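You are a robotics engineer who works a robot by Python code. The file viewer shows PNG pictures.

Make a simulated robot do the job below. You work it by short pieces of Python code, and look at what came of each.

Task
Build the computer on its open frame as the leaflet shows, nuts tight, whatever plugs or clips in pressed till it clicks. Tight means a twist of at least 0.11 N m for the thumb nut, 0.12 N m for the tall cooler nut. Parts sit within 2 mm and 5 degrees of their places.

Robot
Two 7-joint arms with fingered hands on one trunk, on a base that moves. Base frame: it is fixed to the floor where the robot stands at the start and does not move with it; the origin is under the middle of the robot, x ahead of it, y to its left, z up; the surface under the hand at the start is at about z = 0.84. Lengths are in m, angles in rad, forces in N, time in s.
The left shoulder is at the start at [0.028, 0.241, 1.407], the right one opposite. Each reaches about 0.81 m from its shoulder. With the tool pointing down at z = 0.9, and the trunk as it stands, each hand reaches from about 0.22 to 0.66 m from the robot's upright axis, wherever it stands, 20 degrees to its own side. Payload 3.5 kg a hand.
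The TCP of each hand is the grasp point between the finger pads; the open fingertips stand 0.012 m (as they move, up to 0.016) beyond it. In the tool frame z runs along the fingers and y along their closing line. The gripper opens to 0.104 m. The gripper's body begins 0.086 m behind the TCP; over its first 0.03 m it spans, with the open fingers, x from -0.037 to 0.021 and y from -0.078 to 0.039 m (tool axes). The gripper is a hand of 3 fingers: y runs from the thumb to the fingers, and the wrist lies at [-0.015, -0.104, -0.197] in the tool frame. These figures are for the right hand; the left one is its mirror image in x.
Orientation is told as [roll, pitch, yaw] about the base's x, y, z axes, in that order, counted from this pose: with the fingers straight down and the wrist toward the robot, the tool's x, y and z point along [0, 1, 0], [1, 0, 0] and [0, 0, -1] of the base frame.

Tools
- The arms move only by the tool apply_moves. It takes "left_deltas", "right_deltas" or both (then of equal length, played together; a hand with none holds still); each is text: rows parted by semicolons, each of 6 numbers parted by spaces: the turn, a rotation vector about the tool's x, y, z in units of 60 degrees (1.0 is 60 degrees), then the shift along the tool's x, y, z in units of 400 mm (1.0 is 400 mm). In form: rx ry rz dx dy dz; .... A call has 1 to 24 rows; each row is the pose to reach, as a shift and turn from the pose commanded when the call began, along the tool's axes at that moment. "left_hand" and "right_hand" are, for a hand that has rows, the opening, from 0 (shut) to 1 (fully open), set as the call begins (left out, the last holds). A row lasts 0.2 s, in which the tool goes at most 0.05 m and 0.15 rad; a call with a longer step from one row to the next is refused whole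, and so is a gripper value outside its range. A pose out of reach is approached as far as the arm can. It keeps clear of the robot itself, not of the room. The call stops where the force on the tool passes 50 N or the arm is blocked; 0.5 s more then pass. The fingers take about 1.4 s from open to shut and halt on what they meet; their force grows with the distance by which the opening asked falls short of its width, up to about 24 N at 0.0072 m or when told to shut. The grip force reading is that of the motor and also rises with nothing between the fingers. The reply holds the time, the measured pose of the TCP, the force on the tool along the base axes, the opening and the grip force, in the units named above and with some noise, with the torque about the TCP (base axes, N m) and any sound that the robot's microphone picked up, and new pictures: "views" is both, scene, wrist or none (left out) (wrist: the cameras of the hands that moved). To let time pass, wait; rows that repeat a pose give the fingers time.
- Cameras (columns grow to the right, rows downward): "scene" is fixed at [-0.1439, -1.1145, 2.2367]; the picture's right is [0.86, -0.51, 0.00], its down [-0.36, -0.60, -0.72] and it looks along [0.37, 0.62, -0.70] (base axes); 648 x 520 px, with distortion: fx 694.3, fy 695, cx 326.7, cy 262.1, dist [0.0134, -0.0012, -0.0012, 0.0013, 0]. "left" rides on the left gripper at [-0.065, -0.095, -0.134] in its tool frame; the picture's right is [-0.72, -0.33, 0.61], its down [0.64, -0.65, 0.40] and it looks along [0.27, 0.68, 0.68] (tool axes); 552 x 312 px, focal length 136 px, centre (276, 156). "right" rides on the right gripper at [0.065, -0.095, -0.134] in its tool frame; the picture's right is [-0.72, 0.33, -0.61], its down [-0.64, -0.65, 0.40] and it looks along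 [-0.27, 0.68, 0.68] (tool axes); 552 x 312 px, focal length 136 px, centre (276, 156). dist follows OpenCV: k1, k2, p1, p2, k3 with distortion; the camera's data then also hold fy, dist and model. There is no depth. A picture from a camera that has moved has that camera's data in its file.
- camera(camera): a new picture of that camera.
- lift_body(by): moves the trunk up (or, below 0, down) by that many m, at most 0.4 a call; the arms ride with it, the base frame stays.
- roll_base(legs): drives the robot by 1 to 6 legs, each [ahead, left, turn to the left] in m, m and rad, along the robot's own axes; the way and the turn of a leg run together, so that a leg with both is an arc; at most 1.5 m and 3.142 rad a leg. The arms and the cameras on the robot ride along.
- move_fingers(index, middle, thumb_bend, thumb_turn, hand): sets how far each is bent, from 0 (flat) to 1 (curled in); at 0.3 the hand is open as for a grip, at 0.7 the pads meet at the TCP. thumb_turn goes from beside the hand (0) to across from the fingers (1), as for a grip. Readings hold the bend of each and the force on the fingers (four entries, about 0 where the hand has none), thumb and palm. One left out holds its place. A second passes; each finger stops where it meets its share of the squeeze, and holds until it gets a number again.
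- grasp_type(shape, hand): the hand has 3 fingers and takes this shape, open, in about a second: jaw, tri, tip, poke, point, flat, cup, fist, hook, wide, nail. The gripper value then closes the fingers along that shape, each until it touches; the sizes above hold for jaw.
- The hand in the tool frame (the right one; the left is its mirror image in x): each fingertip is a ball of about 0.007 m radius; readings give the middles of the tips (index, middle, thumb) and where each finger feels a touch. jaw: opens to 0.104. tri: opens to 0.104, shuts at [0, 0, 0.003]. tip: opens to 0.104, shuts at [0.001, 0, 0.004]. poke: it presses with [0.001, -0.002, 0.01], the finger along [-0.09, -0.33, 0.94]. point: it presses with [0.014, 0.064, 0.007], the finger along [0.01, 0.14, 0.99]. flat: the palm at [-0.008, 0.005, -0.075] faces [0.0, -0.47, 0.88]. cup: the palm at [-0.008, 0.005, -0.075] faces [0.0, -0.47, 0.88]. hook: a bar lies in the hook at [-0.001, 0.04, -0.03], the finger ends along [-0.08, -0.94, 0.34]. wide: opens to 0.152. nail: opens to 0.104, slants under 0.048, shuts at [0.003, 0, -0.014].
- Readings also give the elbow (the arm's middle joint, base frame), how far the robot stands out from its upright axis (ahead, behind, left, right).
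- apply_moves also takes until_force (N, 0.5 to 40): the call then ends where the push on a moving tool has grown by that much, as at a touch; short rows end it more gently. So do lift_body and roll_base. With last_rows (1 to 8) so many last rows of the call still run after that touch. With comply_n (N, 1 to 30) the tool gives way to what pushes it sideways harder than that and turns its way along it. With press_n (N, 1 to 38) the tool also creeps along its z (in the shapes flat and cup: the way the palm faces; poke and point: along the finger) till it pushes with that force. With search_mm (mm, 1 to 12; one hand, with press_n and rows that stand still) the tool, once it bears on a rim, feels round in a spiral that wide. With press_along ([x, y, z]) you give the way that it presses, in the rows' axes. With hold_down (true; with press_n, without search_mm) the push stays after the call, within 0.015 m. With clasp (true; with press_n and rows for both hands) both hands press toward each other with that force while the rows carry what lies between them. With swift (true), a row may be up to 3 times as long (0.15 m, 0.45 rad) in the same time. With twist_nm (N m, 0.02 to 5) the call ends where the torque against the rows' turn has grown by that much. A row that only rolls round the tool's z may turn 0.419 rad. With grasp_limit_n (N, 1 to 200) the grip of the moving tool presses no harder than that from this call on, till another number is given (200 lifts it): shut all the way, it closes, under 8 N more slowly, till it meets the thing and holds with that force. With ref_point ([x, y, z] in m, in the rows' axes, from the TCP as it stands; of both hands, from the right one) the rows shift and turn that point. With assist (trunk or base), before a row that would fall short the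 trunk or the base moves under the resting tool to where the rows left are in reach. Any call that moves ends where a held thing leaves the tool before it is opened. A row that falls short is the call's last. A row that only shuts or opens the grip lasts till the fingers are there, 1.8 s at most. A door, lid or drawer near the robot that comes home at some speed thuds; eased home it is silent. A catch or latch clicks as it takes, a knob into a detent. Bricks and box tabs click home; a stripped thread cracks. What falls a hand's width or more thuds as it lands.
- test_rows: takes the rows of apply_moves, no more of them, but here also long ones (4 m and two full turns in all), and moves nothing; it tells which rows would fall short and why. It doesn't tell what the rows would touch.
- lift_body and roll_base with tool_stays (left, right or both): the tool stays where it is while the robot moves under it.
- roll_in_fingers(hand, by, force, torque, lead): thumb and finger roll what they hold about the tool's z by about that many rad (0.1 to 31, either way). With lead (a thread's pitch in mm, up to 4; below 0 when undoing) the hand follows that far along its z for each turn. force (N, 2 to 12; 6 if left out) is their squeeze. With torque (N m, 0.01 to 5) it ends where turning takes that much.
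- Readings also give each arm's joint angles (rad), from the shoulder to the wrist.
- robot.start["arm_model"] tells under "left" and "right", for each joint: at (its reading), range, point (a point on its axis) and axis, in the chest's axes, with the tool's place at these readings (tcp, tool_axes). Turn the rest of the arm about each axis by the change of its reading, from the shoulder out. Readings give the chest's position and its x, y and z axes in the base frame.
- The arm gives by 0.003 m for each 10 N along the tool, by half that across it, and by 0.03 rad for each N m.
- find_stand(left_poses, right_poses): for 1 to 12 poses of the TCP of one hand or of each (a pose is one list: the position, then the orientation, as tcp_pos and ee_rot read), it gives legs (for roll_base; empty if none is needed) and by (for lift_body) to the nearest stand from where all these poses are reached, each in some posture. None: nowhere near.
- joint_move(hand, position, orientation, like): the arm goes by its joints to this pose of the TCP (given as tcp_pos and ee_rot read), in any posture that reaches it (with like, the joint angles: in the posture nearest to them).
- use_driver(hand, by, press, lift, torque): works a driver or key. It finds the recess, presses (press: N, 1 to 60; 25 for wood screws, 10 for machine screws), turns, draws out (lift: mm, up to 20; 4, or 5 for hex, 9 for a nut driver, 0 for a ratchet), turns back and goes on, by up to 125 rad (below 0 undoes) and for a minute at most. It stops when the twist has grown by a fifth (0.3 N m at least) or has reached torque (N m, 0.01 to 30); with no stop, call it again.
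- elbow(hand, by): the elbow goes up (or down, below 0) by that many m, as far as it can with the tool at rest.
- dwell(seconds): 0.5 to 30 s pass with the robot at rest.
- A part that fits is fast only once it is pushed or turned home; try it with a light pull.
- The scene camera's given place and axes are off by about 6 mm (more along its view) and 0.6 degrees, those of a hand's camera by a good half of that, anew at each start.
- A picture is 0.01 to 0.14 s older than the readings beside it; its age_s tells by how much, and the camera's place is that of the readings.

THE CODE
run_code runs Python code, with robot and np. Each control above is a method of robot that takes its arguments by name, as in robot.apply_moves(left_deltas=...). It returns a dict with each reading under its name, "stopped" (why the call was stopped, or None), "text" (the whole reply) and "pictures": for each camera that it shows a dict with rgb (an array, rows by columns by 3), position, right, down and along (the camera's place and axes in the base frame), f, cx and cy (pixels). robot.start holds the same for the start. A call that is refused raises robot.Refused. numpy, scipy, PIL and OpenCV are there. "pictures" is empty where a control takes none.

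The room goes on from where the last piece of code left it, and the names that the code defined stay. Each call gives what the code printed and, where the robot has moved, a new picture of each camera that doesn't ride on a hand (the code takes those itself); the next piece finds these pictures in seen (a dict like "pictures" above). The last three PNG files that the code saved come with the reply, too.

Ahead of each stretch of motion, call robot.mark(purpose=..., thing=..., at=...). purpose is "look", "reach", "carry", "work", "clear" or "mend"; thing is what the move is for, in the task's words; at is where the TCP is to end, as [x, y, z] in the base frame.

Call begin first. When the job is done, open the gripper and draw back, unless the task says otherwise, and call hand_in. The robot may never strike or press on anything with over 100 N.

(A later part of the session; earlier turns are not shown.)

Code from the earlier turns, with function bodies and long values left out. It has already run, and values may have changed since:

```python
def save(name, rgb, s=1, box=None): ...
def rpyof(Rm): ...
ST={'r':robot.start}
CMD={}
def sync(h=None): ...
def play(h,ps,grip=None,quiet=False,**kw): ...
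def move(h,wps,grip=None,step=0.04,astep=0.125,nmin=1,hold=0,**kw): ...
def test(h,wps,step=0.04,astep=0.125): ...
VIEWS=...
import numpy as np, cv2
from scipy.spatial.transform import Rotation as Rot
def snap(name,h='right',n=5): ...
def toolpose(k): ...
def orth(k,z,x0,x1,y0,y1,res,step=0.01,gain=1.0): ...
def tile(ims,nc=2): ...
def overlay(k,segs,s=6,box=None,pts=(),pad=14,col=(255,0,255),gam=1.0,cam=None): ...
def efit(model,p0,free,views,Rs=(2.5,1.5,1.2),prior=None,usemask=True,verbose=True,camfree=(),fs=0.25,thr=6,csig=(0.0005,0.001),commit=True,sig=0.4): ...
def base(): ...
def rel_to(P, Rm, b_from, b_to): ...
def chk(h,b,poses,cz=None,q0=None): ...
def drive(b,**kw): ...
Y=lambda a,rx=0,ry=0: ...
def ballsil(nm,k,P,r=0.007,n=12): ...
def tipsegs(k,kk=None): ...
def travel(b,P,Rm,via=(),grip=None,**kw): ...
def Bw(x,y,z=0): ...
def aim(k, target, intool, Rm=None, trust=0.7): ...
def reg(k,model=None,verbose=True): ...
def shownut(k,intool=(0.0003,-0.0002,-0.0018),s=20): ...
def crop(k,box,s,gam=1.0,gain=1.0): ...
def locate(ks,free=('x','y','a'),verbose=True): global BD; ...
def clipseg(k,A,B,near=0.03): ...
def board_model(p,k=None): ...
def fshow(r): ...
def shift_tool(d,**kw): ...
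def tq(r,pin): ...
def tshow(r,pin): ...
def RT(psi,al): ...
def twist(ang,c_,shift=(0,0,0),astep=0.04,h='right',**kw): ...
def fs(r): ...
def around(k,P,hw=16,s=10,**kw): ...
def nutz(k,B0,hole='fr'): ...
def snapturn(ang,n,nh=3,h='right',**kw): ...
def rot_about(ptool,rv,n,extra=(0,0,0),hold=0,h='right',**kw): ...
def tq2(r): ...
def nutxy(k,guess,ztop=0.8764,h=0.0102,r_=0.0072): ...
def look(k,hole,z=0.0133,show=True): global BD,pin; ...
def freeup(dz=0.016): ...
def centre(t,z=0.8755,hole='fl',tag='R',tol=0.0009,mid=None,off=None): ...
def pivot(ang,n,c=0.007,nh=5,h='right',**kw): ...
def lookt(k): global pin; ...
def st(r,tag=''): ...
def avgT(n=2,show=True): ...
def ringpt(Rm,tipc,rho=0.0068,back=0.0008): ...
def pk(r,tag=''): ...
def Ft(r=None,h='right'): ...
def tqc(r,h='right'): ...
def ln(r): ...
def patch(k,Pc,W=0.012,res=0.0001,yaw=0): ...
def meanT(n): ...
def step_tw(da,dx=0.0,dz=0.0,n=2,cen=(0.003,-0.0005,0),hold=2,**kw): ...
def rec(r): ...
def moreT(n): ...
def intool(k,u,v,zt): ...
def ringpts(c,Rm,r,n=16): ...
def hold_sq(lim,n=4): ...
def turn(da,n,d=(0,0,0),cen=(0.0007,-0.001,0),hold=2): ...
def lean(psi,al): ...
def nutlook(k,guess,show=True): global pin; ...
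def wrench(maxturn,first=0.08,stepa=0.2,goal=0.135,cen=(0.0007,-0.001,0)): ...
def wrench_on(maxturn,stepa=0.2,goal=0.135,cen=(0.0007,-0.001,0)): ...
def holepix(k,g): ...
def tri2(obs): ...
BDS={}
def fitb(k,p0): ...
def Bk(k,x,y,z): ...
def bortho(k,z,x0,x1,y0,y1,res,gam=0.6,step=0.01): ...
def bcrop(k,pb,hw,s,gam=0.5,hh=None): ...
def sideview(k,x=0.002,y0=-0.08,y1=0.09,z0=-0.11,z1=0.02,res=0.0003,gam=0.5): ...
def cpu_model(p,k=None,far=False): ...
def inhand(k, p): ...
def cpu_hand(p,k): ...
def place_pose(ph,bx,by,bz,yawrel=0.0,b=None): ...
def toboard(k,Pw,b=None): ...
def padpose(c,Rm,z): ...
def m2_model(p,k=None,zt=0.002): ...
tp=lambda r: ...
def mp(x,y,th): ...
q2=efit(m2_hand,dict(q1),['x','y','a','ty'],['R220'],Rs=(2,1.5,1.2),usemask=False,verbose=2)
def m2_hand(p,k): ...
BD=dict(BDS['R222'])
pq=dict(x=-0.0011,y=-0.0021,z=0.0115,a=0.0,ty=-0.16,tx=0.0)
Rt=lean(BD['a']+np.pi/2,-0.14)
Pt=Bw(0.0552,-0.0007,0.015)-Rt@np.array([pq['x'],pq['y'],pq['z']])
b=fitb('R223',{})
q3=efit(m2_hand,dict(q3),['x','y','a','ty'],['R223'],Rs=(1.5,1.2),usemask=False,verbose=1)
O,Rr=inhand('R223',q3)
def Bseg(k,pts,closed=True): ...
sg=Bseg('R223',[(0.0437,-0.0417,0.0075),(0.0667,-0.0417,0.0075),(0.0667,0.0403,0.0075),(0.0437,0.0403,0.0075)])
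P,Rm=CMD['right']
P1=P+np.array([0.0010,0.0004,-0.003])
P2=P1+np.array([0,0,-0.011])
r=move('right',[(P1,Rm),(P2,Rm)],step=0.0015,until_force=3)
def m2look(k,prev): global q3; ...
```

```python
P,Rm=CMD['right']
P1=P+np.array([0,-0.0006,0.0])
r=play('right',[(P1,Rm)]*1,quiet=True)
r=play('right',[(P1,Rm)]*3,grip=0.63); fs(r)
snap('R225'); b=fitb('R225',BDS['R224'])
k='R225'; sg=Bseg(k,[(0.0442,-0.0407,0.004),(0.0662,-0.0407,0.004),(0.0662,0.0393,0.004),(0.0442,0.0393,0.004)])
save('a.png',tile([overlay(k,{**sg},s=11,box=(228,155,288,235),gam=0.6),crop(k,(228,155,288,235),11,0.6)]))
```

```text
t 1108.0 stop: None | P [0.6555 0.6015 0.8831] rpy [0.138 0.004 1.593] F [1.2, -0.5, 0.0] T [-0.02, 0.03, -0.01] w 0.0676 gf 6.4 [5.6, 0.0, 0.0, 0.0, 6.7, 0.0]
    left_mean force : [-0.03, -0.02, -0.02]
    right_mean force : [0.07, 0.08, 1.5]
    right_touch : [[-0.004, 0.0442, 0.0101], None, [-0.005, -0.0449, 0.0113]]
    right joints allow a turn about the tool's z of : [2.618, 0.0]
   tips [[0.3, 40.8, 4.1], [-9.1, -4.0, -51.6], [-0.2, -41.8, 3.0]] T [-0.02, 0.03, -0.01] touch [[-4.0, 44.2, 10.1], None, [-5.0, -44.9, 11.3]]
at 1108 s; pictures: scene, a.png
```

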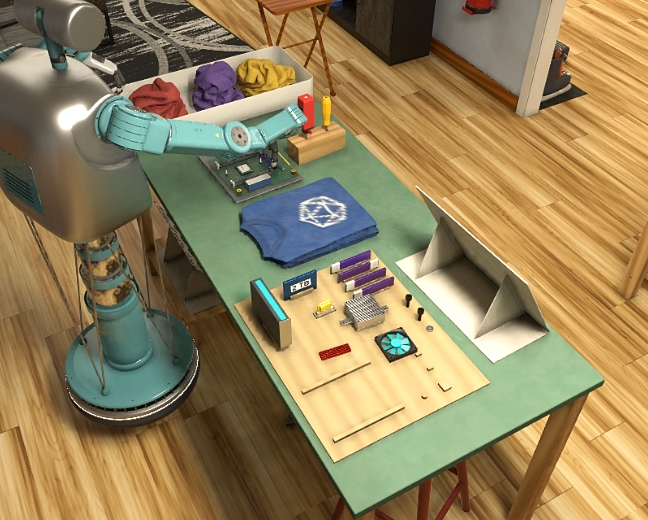

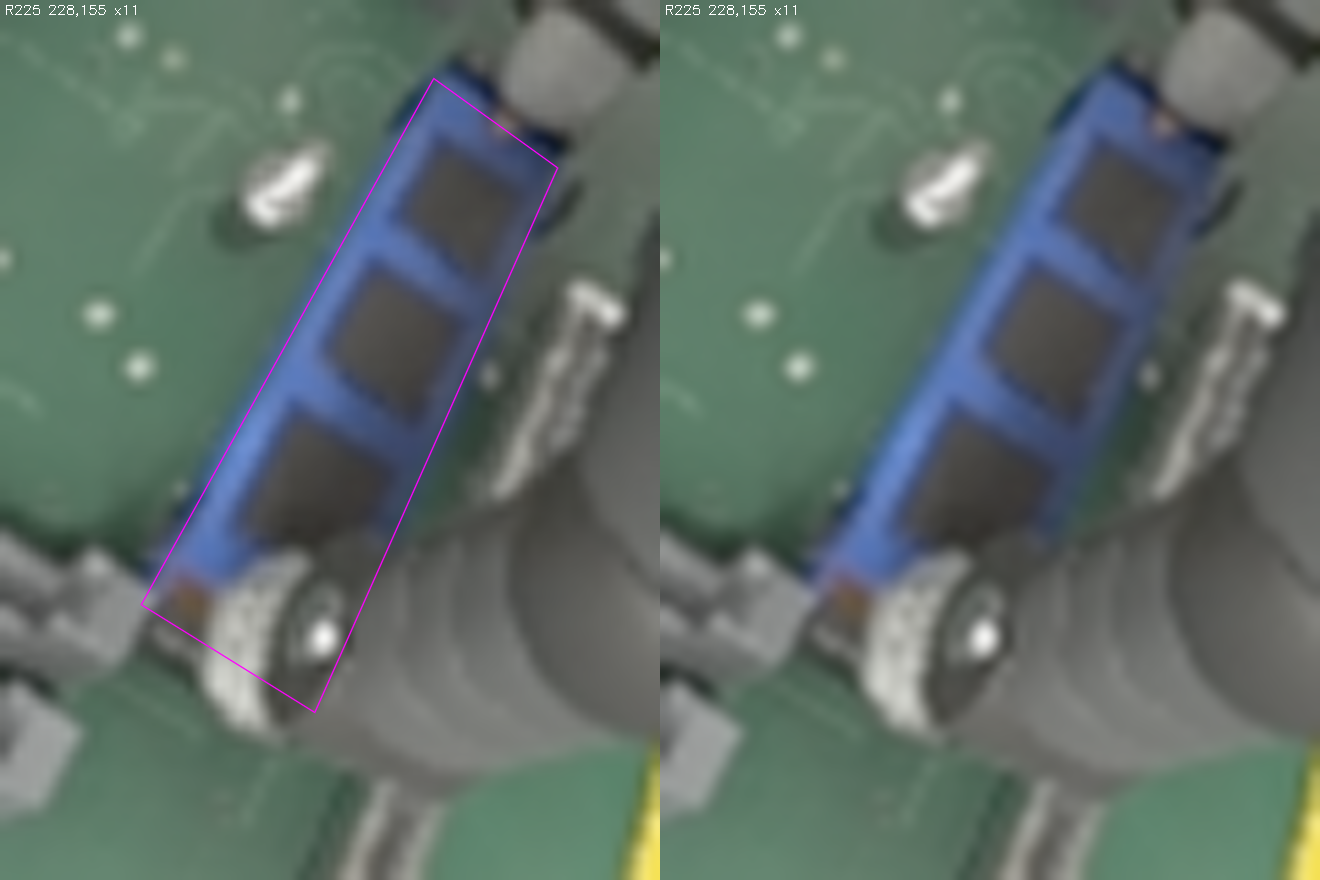

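```python
robot.mark(purpose='work',thing='M.2 stick',at=[0.655,0.60,0.879])
P,Rm=CMD['right']
r=play('right',[(P,Rm)],grip=0.72,quiet=True)
Rp=Y(BD['a']+np.pi/2); Pc=Bw(0.0552,0.0003,0)
r=move('right',[(np.array([*Pc[:2],0.893]),lean(BD['a']+np.pi/2,-0.06))],step=0.006); fs(r)
r=move('right',[(np.array([*Pc[:2],0.888]),Rp)],grip=0.30,nmin=3,grasp_limit_n=200); fs(r)
snap('R226'); b=fitb('R226',BDS['R224'])
save('a.png',bortho('R226',0.004,0.03,0.08,-0.05,0.05,0.0001,gam=0.7))
r=move('right',[(np.array([*Pc[:2],0.874]),Rp)],step=0.002,until_force=3.5); fs(r)
```

```text
t 1110.0 stop: None | P [0.6565 0.6021 0.8917] rpy [ 0.061 -0.004  1.591] F [0.4, -0.4, 0.6] T [0.03, 0.03, 0.01] w 0.0752 gf 0.1 [0.0, 0.0, 0.1, 0.0, 0.0, 0.0]
    right joints allow a turn about the tool's z of : [2.793, -0.175]
   tips [[-0.2, 45.2, 3.8], [-8.8, -4.2, -46.9], [0.1, -45.3, 3.0]] T [0.03, 0.03, 0.01] touch []
t 1111.0 stop: None | P [0.6564 0.6003 0.8869] rpy [ 0.004 -0.004  1.587] F [-0.2, -1.1, 0.9] T [0.0, -0.01, 0.02] w 0.0383 gf 0.2 [0.0, 0.0, 0.1, 0.0, 0.0, 0.0]
    right joints allow a turn about the tool's z of : [2.793, -0.349]
   tips [[0.2, 24.6, 4.8], [-8.8, -4.2, -46.9], [-0.3, -28.3, 2.2]] T [0.0, -0.01, 0.02] touch []
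t 1112.8 stop: stopped in row 6 (right hand): the force on the tool changed by as much as was asked; the commanded pose now lies on the row's line, as far along as the tool got | P [0.6567 0.6019 0.8803] rpy [ 0.006 -0.003  1.589] F [-0.8, 0.2, 0.4] T [0.02, -0.03, 0.01] w 0.0314 gf 0.1 [0.1, 0.1, 0.0, 0.0, 0.3, 0.0]
    right_touch : [None, None, [0.0033, -0.0272, 0.0128]]
    right joints allow a turn about the tool's z of : [2.793, -0.349]
    stopped in row 6 (right hand) : the force on the tool changed by as much as was asked; the commanded pose now lies on the row's line, as far along as the tool got
   tips [[0.0, 21.6, 4.2], [-8.8, -4.2, -46.9], [-0.3, -24.5, 2.9]] T [0.02, -0.03, 0.01] touch [None, None, [3.3, -27.2, 12.8]]
at 1113 s; pictures: scene, a.png
```

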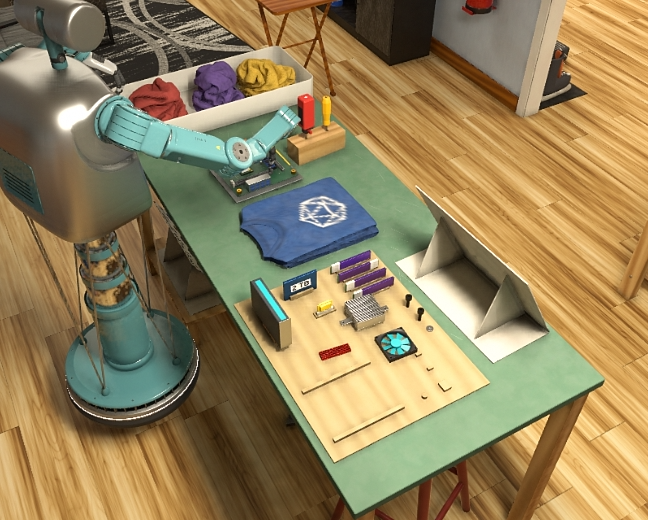

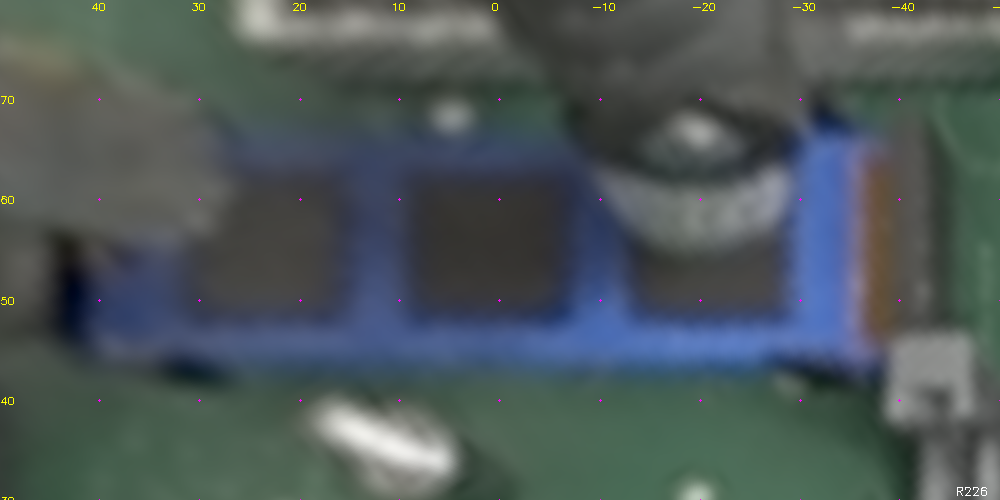

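```python
for F in (10,20):
    r=play('right',[CMD['right']]*5,press_n=F); fs(r)
    if any('sound' in k for k in r): break
snap('R227'); b=fitb('R227',BDS['R224'])
save('a.png',bortho('R227',0.004,0.03,0.08,-0.05,0.05,0.0001,gam=0.7))
```

```text
t 1114.3 stop: None | P [0.657  0.602  0.8807] rpy [ 0.004 -0.003  1.587] F [-1.1, -1.4, 10.2] T [-0.23, 0.07, 0.02] w 0.0269 gf 0.0 [2.4, 0.1, 0.0, 0.0, 8.7, 0.1]
    left_mean force : [-0.14, -0.04, 0.02]
    right_mean force : [-0.67, -0.87, 9.26]
    right_touch : [[0.0025, 0.0247, 0.0117], None, [0.004, -0.0264, 0.0127]]
    right joints allow a turn about the tool's z of : [2.793, -0.175]
   tips [[-0.2, 22.9, 3.3], [-8.8, -4.2, -46.9], [0.1, -23.0, 3.9]] T [-0.23, 0.07, 0.02] touch [[2.5, 24.7, 11.7], None, [4.0, -26.4, 12.7]]
t 1115.9 stop: None | P [0.6573 0.6054 0.8787] rpy [-0.001 -0.006  1.591] F [-0.4, 1.6, 16.6] T [-0.09, 0.09, 0.04] w 0.0277 gf 0.1 [6.7, 0.1, 0.0, 0.0, 10.2, 0.0]
    left_mean force : [-0.13, -0.17, 0.08]
    right_mean force : [-0.93, -2.57, 16.53]
    right_touch : [[0.0037, 0.0144, 0.01], None, [0.0048, -0.0161, 0.0096]]
    right joints allow a turn about the tool's z of : [2.793, -0.175]
   tips [[0.9, 14.9, 1.8], [-9.3, -4.3, -48.1], [1.8, -14.1, 0.5]] T [-0.09, 0.09, 0.04] touch [[3.7, 14.4, 10.0], None, [4.8, -16.1, 9.6]]
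at 1116 s; pictures: scene, a.png
```

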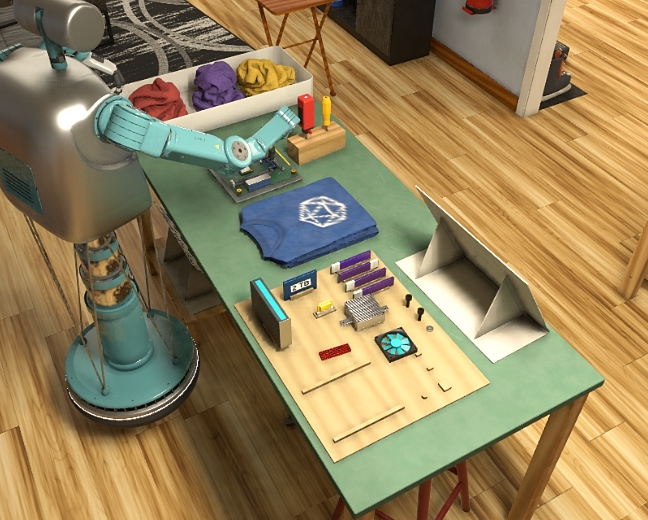

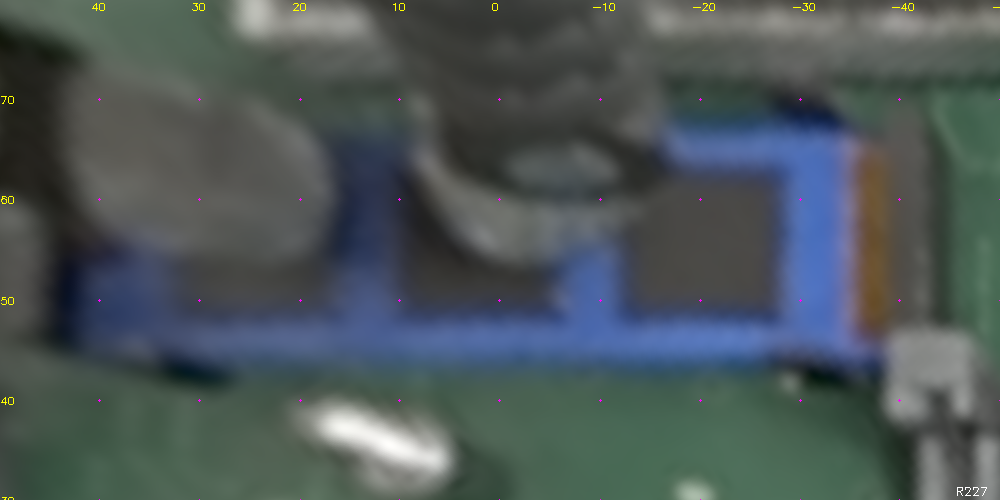

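```python
_known=set(robot.start.keys())
SOUNDS=[]
def upd(r):
    ST['r']=r
    for ln in r['text'].split('\n'):
        if any(w in ln.lower() for w in ('sound','click','thud','heard','crack','microphone')): print('   ***',ln); SOUNDS.append((r['time'],ln))
    return r
robot.mark(purpose='clear',thing='M.2 stick',at=[0.655,0.60,0.93])
P,Rm=CMD['right']
r=move('right',[(P+np.array([0,0,0.025]),Rm),(P+np.array([0.0,0.01,0.06]),Rm)],step=0.018); fs(r); sync('right')
snap('R228'); b=fitb('R228',BDS['R224']); print({n:round(float(b[n]),4) for n in 'xyza'}); BD=dict(b)
save('a.png',bortho('R228',0.004,0.025,0.085,-0.05,0.09,0.000125,gam=0.7))
bC=np.array([0.06,0.16,0.05])
for psi in (0,0.4): chk('right',bC,[((0.697,-0.238,0.95),Y(psi)),((0.697,-0.238,0.858),Y(psi))])
```

```text
t 1117.1 stop: None | P [0.6554 0.6107 0.9298] rpy [ 0.004 -0.003  1.588] F [-0.4, 0.0, -0.3] T [0.01, -0.04, 0.02] w 0.0323 gf 0.0 [0.1, 0.0, 0.0, 0.1, 0.1, 0.1]
    right joints allow a turn about the tool's z of : [2.967, -0.349]
   tips [[-0.1, 21.7, 4.3], [-9.9, -4.1, -46.6], [0.1, -23.4, 2.7]] T [0.01, -0.04, 0.02] touch []
{'x': 0.5989, 'y': 0.6003, 'z': 0.8632, 'a': 0.0201}
   [ 0.697 -0.238  0.95 ] err 0.0 [ 0.87  0.64 -0.48  0.97  0.76 -1.03  0.02] marg 0.94 elb [ 0.31 -0.24  1.14]
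   [ 0.697 -0.238  0.858] err 0.0 [ 0.87  0.51 -0.48  0.62  0.8  -0.76 -0.17] marg 0.58 elb [ 0.33 -0.2   1.13]
   [ 0.697 -0.238  0.95 ] err 0.0 [ 1.02  0.63 -0.57  0.67  1.18 -1.02 -0.65] marg 0.64 elb [ 0.33 -0.23  1.17]
   [ 0.697 -0.238  0.858] err 0.0094 [ 1.06  0.45 -0.49  0.2   1.26 -0.79 -1.03] marg 0.16 elb [ 0.36 -0.19  1.17]
at 1117 s; pictures: scene, a.png
```

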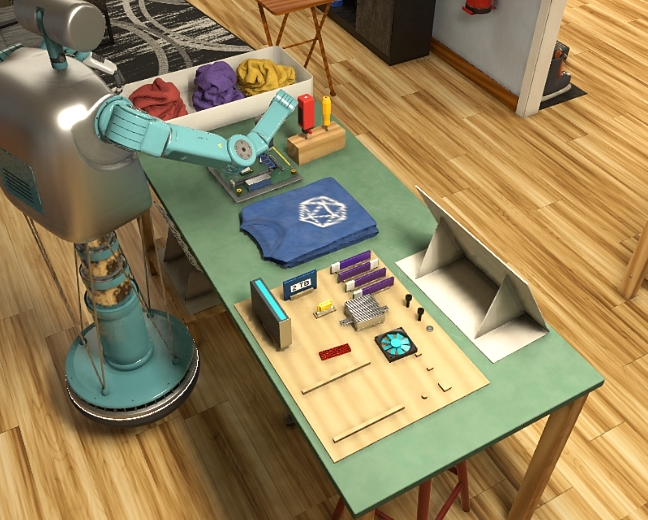

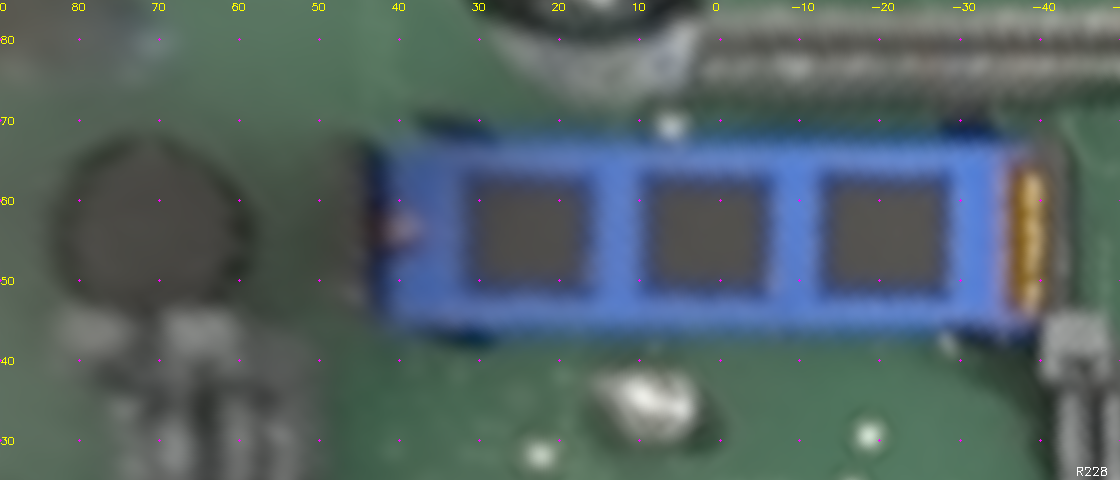

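```python
def stretch(im,lo=2,hi=90):
    g=im.astype(np.float32); a,b=np.percentile(g,lo),np.percentile(g,hi); return np.clip((g-a)/(b-a)*255,0,255).astype(np.uint8)
ims=[]
for k in ['R228','R226','R209','R212','R208','R222']:
    ims.append(stretch(bortho(k,0.003,0.038,0.074,0.053,0.089,0.00008,gam=1.0,step=1.0),1,70))
save('a.png',tile(ims,3))
print([k for k in VIEWS if k.startswith('L')][-10:]); print(list(BDS.keys()))
```

```text
['L18', 'L19', 'L20', 'L21', 'L22', 'L23', 'L24', 'L25', 'L118', 'L182']
['R125', 'R131', 'R134', 'R135', 'R136', 'R139', 'R143', 'R147', 'R149', 'R153', 'R36', 'R45', 'R66', 'R68', 'R41', 'R137', 'R138', 'R130', 'R133', 'R208', 'R209', 'R210', 'R211', 'R212', 'R222', 'R223', 'R224', 'R225', 'R226', 'R227', 'R228']
at 1117 s; pictures: a.png
```

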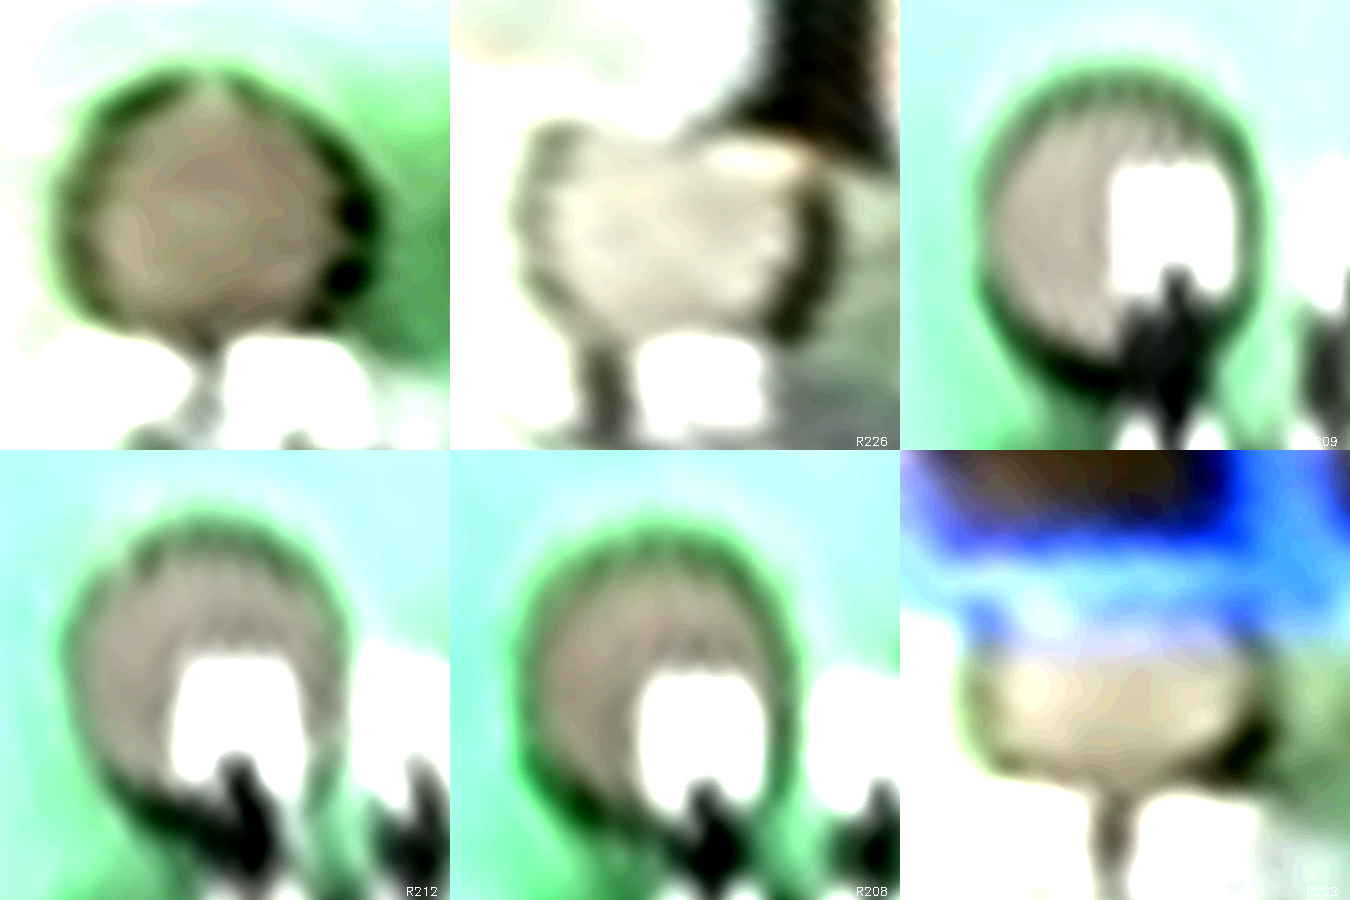

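```python
bC=np.array([0.06,0.10,0.02])
robot.mark(purpose='reach',thing='coin cell',at=[0.697,-0.238,0.858])
r=travel(bC,np.array([0.59,-0.13,0.96]),Y(0.35),grip=0.2,step=0.03)
r=move('right',[(np.array([0.67,-0.225,0.945]),Y(0.15)),(np.array([0.697,-0.243,0.895]),Y(0.1))],step=0.03); fs(r)
snap('R229')
save('a.png',orth('R229',0.849,0.665,0.735,-0.275,-0.185,0.0001,0.01))
save('b.png',crop('R229',(150,80,390,280),5))
```

```text
base [0.0619, 0.1097, 0.025] stop None
    right P [ 0.5895 -0.117   0.9602] rpy [ 0.003 -0.005  0.361] F [0.1, 0.0, 0.1] T [0.0, 0.0, -0.02] w 0.0196 gf 0.1 [0.0, 0.0, 0.0, 0.0, 0.0, 0.1]
t 1123.9 stop: None | P [ 0.6986 -0.2452  0.8946] rpy [-0.001 -0.003  0.1  ] F [-0.1, -0.6, 0.0] T [-0.01, -0.03, 0.06] w 0.0196 gf 0.0 [0.0, 0.1, 0.0, 0.0, 0.0, 0.0]
    right joints allow a turn about the tool's z of : [1.396, -0.524]
   tips [[-0.4, 16.7, 4.6], [-8.3, -3.4, -46.6], [0.4, -18.3, 3.9]] T [-0.01, -0.03, 0.06] touch []
at 1124 s; pictures: scene, a.png, b.png
```

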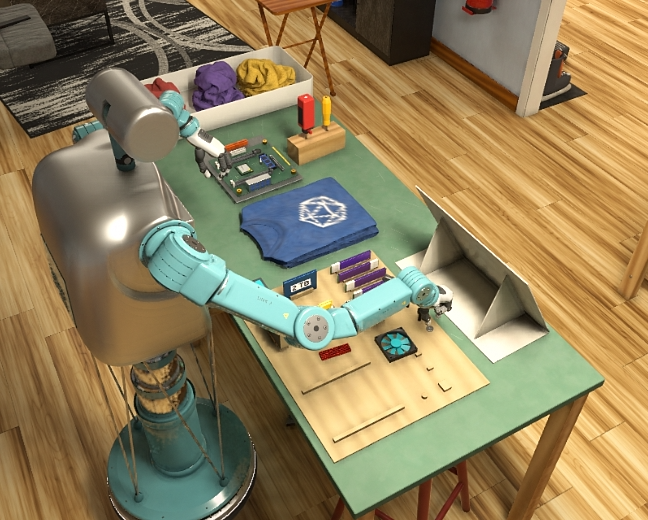

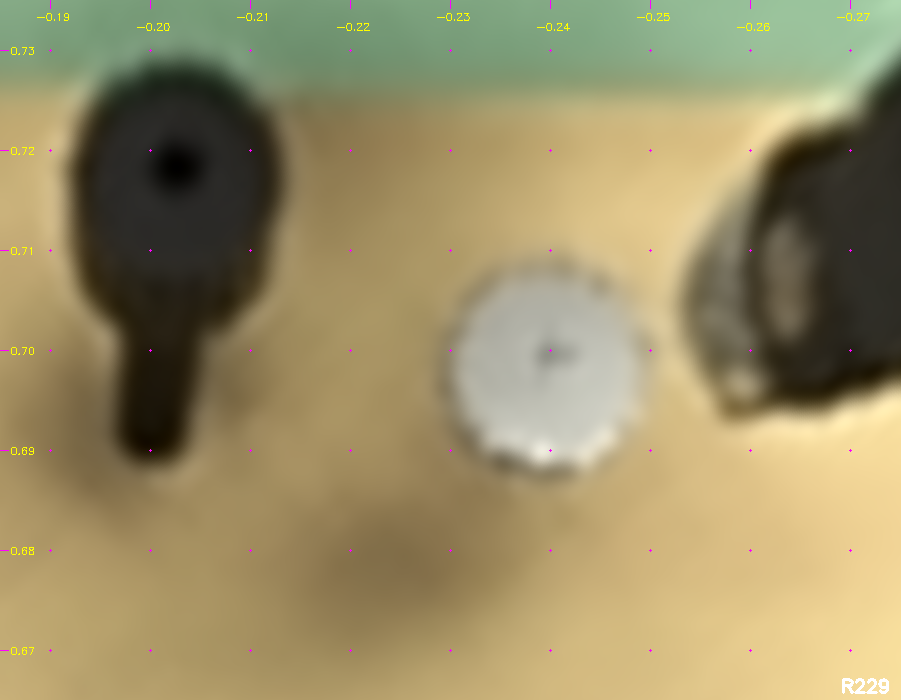

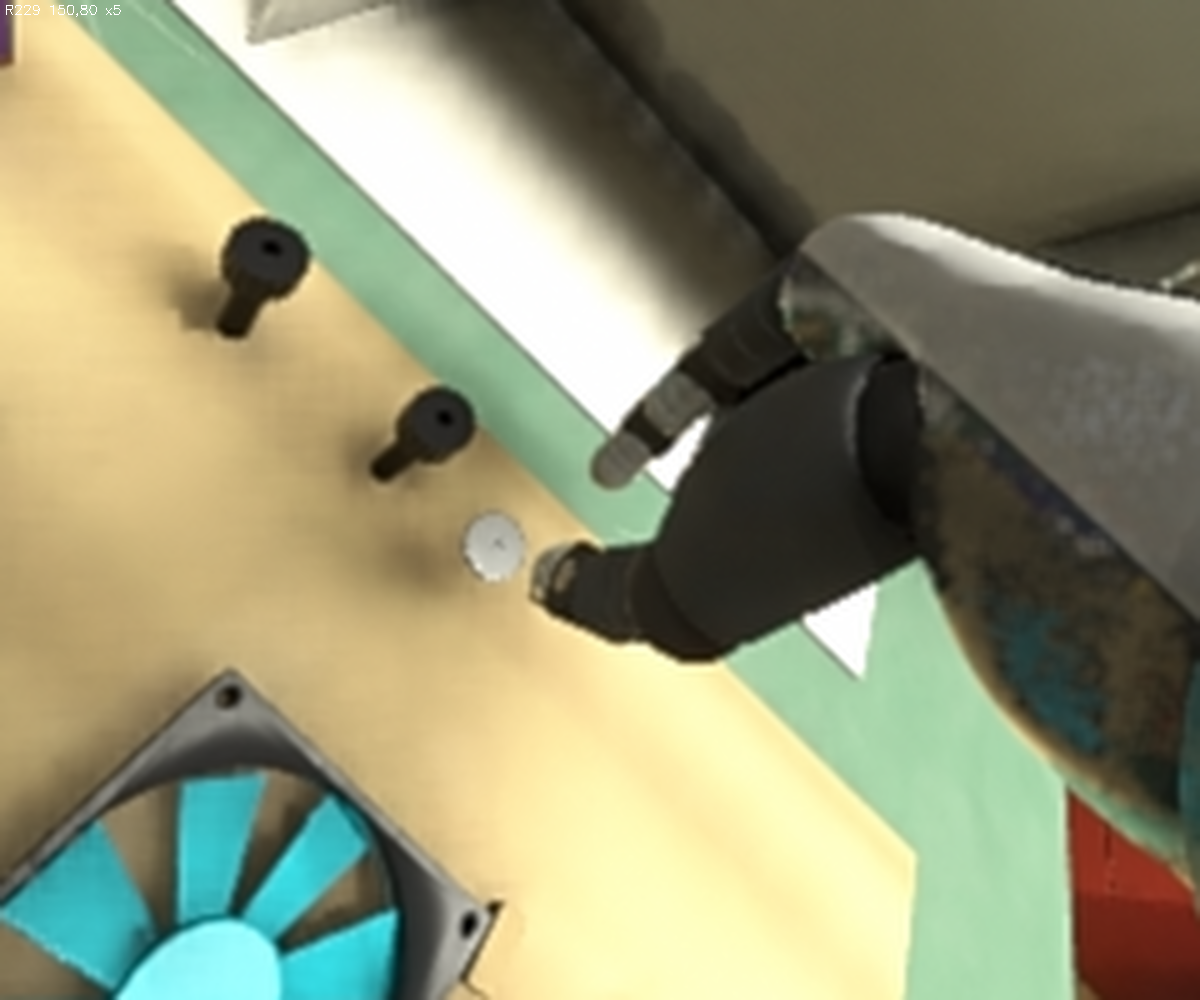

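```python
cell=np.array([0.6985,-0.2395,0.849]); Rm=Y(0.1)
P,_=CMD['right']; Pm_,Rm_=toolpose('R229'); off=Pm_-P; print(off)
Pt=cell-Rm@np.array([0,-0.0008,0])-off*[1,1,0]; Pt[2]=0.866
r=move('right',[(Pt,Rm)],step=0.012); fs(r)
snap('R230')
def ring(c,r_,n=24): 
    a=np.linspace(0,2*np.pi,n+1); return {'r%d'%i:(np.array(c)+r_*np.array([np.cos(a[i]),np.sin(a[i]),0]),np.array(c)+r_*np.array([np.cos(a[i+1]),np.sin(a[i+1]),0])) for i in range(n)}
save('a.png',overlay('R230',ring(cell,0.01),s=14,pad=16))
P,Rm=toolpose('R230'); print(Rm.T@(cell-P))
```

```text
[ 0.0016 -0.0018 -0.0001]
t 1125.4 stop: None | P [ 0.6984 -0.2398  0.866 ] rpy [-0.004 -0.002  0.1  ] F [0.3, -1.0, 0.1] T [0.02, 0.0, 0.02] w 0.0196 gf 0.0 [0.0, 0.0, 0.1, 0.1, 0.0, 0.1]
    right joints allow a turn about the tool's z of : [1.222, -0.349]
   tips [[-0.4, 16.7, 4.6], [-8.3, -3.4, -46.6], [0.4, -18.3, 3.9]] T [0.02, 0.0, 0.02] touch []
[-0.0002 -0.0003  0.0167]
at 1125 s; pictures: scene, a.png
```

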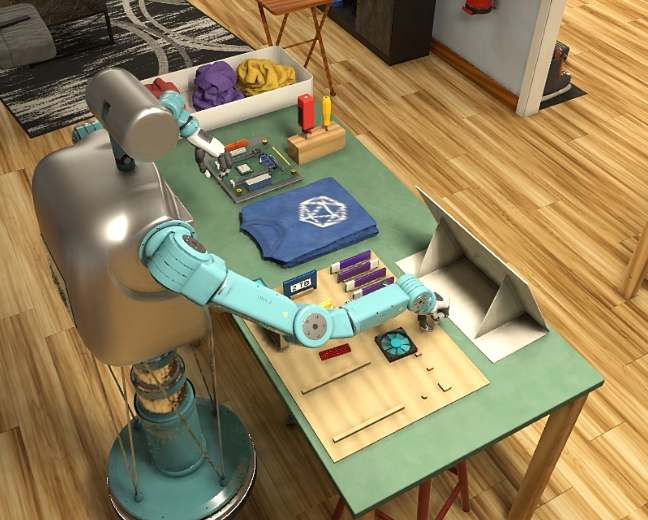

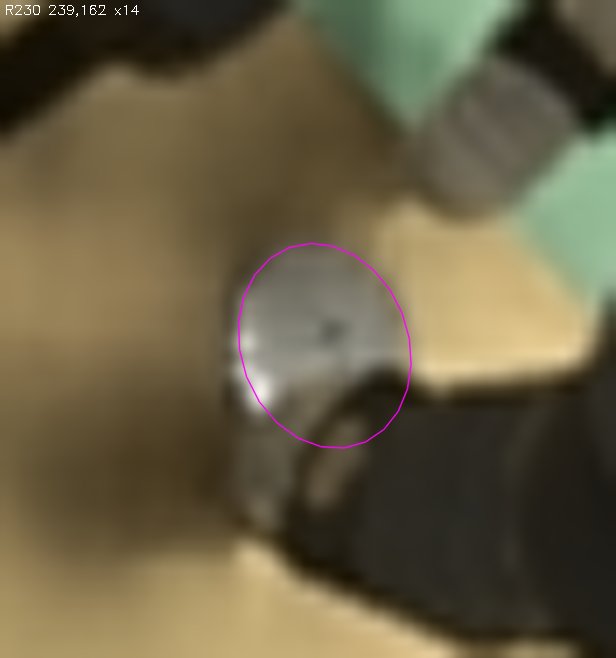

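```python
P,Rm=CMD['right']
r=move('right',[(P+np.array([0,0.0004,-0.014]),Rm)],step=0.002,until_force=3.5); fs(r)
r=play('right',[CMD['right']]*7,grip=0.0,press_n=3,grasp_limit_n=6); fs(r)
snap('R231'); save('a.png',overlay('R231',ring(cell,0.01),s=14,pad=16))
```

```text
t 1127.2 stop: stopped in row 7 (right hand): the force on the tool changed by as much as was asked; the commanded pose now lies on the row's line, as far along as the tool got | P [ 0.7    -0.2376  0.859 ] rpy [-0.002 -0.004  0.102] F [0.4, 0.3, 0.7] T [0.03, -0.03, 0.0] w 0.0193 gf 0.0 [0.5, 0.1, 0.0, 0.1, 0.2, 0.1]
    right_touch : [[0.003, 0.0191, 0.0133], None, None]
    right joints allow a turn about the tool's z of : [1.222, -0.349]
    stopped in row 7 (right hand) : the force on the tool changed by as much as was asked; the commanded pose now lies on the row's line, as far along as the tool got
   tips [[-0.4, 16.7, 4.6], [-8.3, -3.4, -46.6], [-0.5, -16.8, 2.8]] T [0.03, -0.03, 0.0] touch [[3.0, 19.1, 13.3], None, None]
t 1129.5 stop: None | P [ 0.6992 -0.237   0.8595] rpy [-0.002 -0.004  0.1  ] F [-0.7, 0.6, 4.5] T [-0.02, 0.02, 0.02] w 0.0 gf 6.2 [7.7, 0.0, 0.0, 0.0, 7.8, 0.1]
    left_mean force : [-0.08, -0.04, 0.02]
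    right_mean force : [0.55, 0.26, 3.59]
    right_touch : [[0.0001, 0.0083, 0.0109], None, [-0.0008, -0.0104, 0.0105]]
    right joints allow a turn about the tool's z of : [1.222, -0.349]
   tips [[0.1, 5.3, 4.9], [-8.7, -2.3, -55.8], [0.4, -9.3, 2.5]] T [-0.02, 0.02, 0.02] touch [[0.1, 8.3, 10.9], None, [-0.8, -10.4, 10.5]]
at 1129 s; pictures: scene, a.png
```

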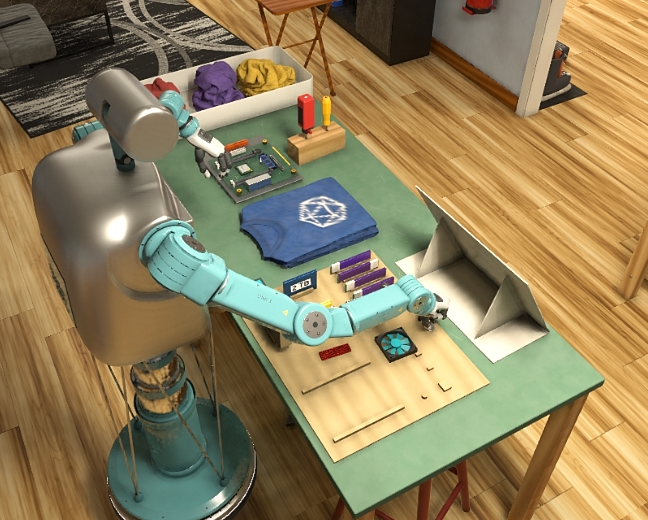

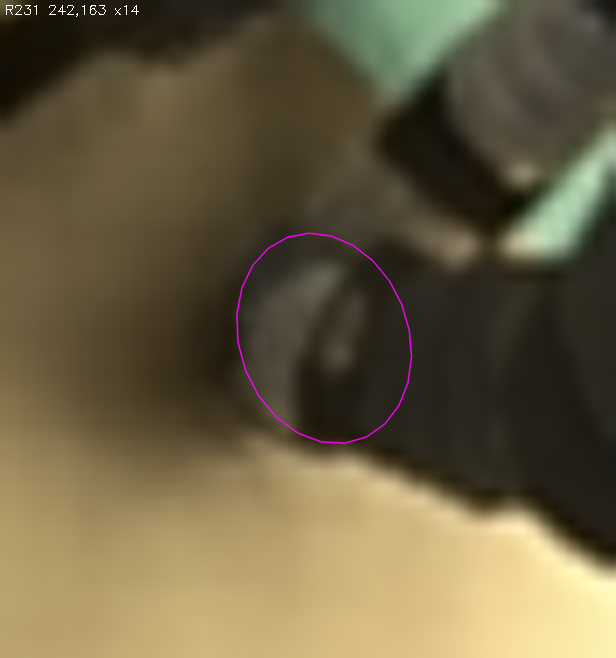

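```python
robot.mark(purpose='carry',thing='coin cell',at=[0.653,0.672,0.878])
P,Rm=CMD['right']
r=move('right',[(P+np.array([0,0,0.018]),Rm)],step=0.004); fs(r)
snap('R232'); save('a.png',tile([crop(k,(238,158,288,212),13,0.6) for k in ['R231','R232']]))
```

```text
t 1130.9 stop: None | P [ 0.6998 -0.2381  0.8754] rpy [-0.004 -0.002  0.1  ] F [-0.7, -0.4, -0.3] T [0.03, -0.02, 0.0] w 0.0 gf 2.2 [5.5, 0.0, 0.0, 0.0, 5.7, 0.1]
    right_touch : [[0.0003, 0.0036, 0.0091], None, [-0.0006, -0.0128, 0.0115]]
    right joints allow a turn about the tool's z of : [1.222, -0.349]
   tips [[1.8, 1.7, 3.9], [-8.5, -2.7, -55.0], [-0.6, -10.9, 3.2]] T [0.03, -0.02, 0.0] touch [[0.3, 3.6, 9.1], None, [-0.6, -12.8, 11.5]]
at 1131 s; pictures: scene, a.png
```

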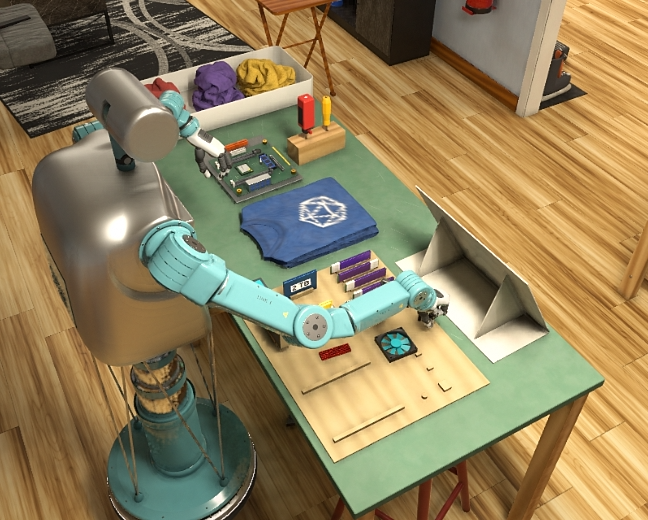

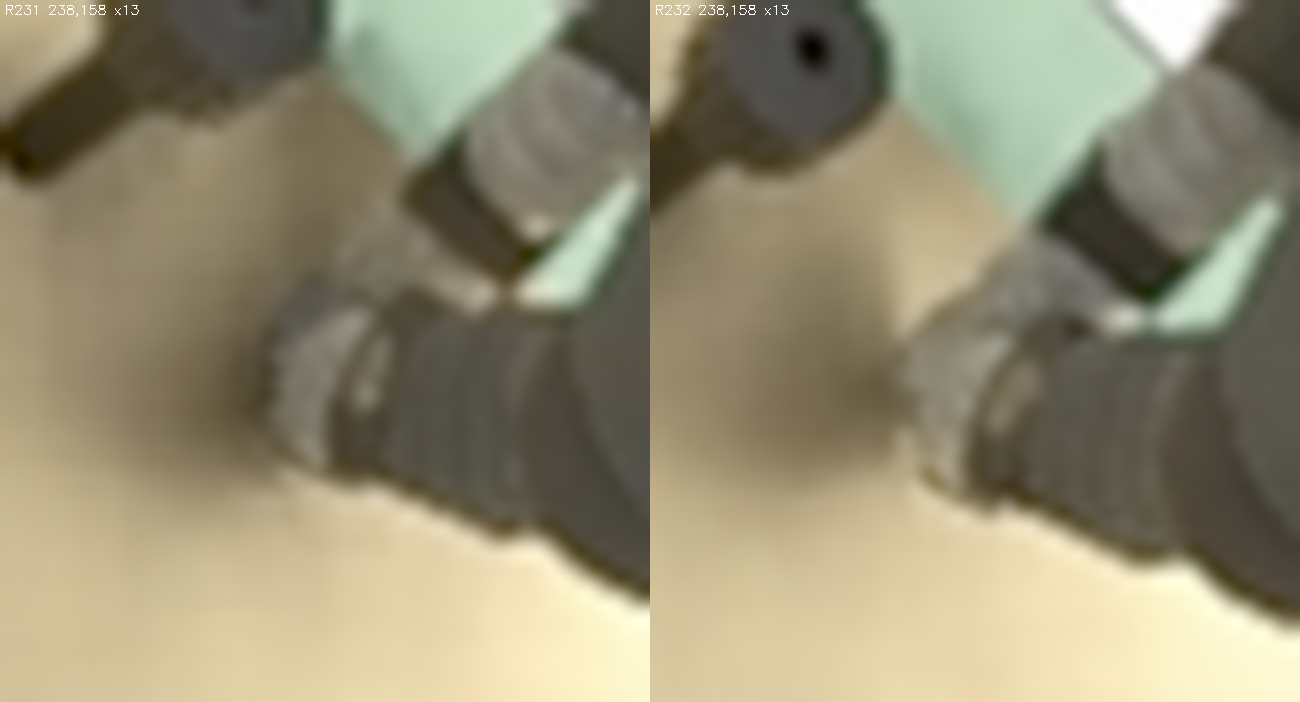

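```python
hold_=Bw(0.0558,0.0707,0.003); print(hold_)
bM=np.array([0.06,0.62,0.35])
chk('right',bM,[((*hold_[:2],0.94),Y(1.7)),((*hold_[:2],0.878),Y(1.7))])
Pm,Rmm=rel_to(np.array([hold_[0]-0.012,hold_[1]-0.012,0.94]),Y(1.7),base(),bM); print(Pm,rpyof(Rmm))
wps=[(np.array([0.697,-0.236,0.925]),Y(0.15)),(np.array([0.675,-0.17,0.945]),Y(0.55)),(Pm,Rmm)]
print(test('right',wps))
r=move('right',wps,step=0.022,astep=0.085); fs(r)
if not r['stopped']:
    r=drive(bM); fs(r)
snap('R233'); b=fitb('R233',{}); print({n:round(float(b[n]),4) for n in 'xyza'})
save('a.png',overlay('R233',board_model(b,'R233'),s=4,gam=0.7))
save('b.png',tile([crop(k,(238,158,288,212),13,0.6) for k in ['R232','R233']]))
```

```text
[0.6532 0.6721 0.8662]
   [0.653 0.672 0.94 ] err 0.0 [ 1.01  0.24 -0.54  0.78  1.17 -1.39 -1.2 ] marg 0.62 elb [0.43 0.44 1.14]
   [0.653 0.672 0.878] err 0.0 [ 1.03  0.15 -0.54  0.46  1.18 -1.25 -1.42] marg 0.42 elb [0.43 0.47 1.15]
[ 0.62   -0.0403  0.94  ] [0.    0.    1.374]
every row is in reach
right fingertips at the last pose, as now bent (base frame): [[0.619, -0.039, 0.935], [0.629, -0.046, 0.994], [0.618, -0.052, 0.936]]
t 1135.4 stop: None | P [ 0.6196 -0.0406  0.9371] rpy [ 0.01  -0.003  1.369] F [0.2, 0.7, -0.6] T [0.02, 0.02, 0.03] w 0.0 gf 3.5 [5.2, 0.0, 0.0, 0.0, 5.4, 0.0]
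    right_touch : [[-0.0011, 0.0049, 0.0084], None, [-0.0002, -0.0127, 0.0111]]
    right joints allow a turn about the tool's z of : [3.142, -0.524]
   tips [[1.8, 1.7, 3.9], [-8.7, -2.7, -53.7], [-0.6, -10.9, 3.2]] T [0.02, 0.02, 0.03] touch [[-1.1, 4.9, 8.4], None, [-0.2, -12.7, 11.1]]
base [0.0635, 0.6094, 0.362] stop None
    right P [0.6412 0.6556 0.9384] rpy [ 0.    -0.001  1.701] F [-0.5, 0.3, -0.7] T [-0.01, 0.02, 0.0] w 0.0 gf 2.9 [5.1, 0.1, 0.0, 0.0, 5.4, 0.0]
   tips [[1.8, 1.7, 3.9], [-8.7, -2.7, -53.7], [-0.6, -10.9, 3.2]] T [-0.01, 0.02, 0.0] touch [[-1.2, 4.0, 9.1], None, [-2.1, -12.2, 11.2]]
{'x': 0.6002, 'y': 0.599, 'z': 0.8632, 'a': 0.0201}
at 1139 s; pictures: scene, a.png, b.png
```

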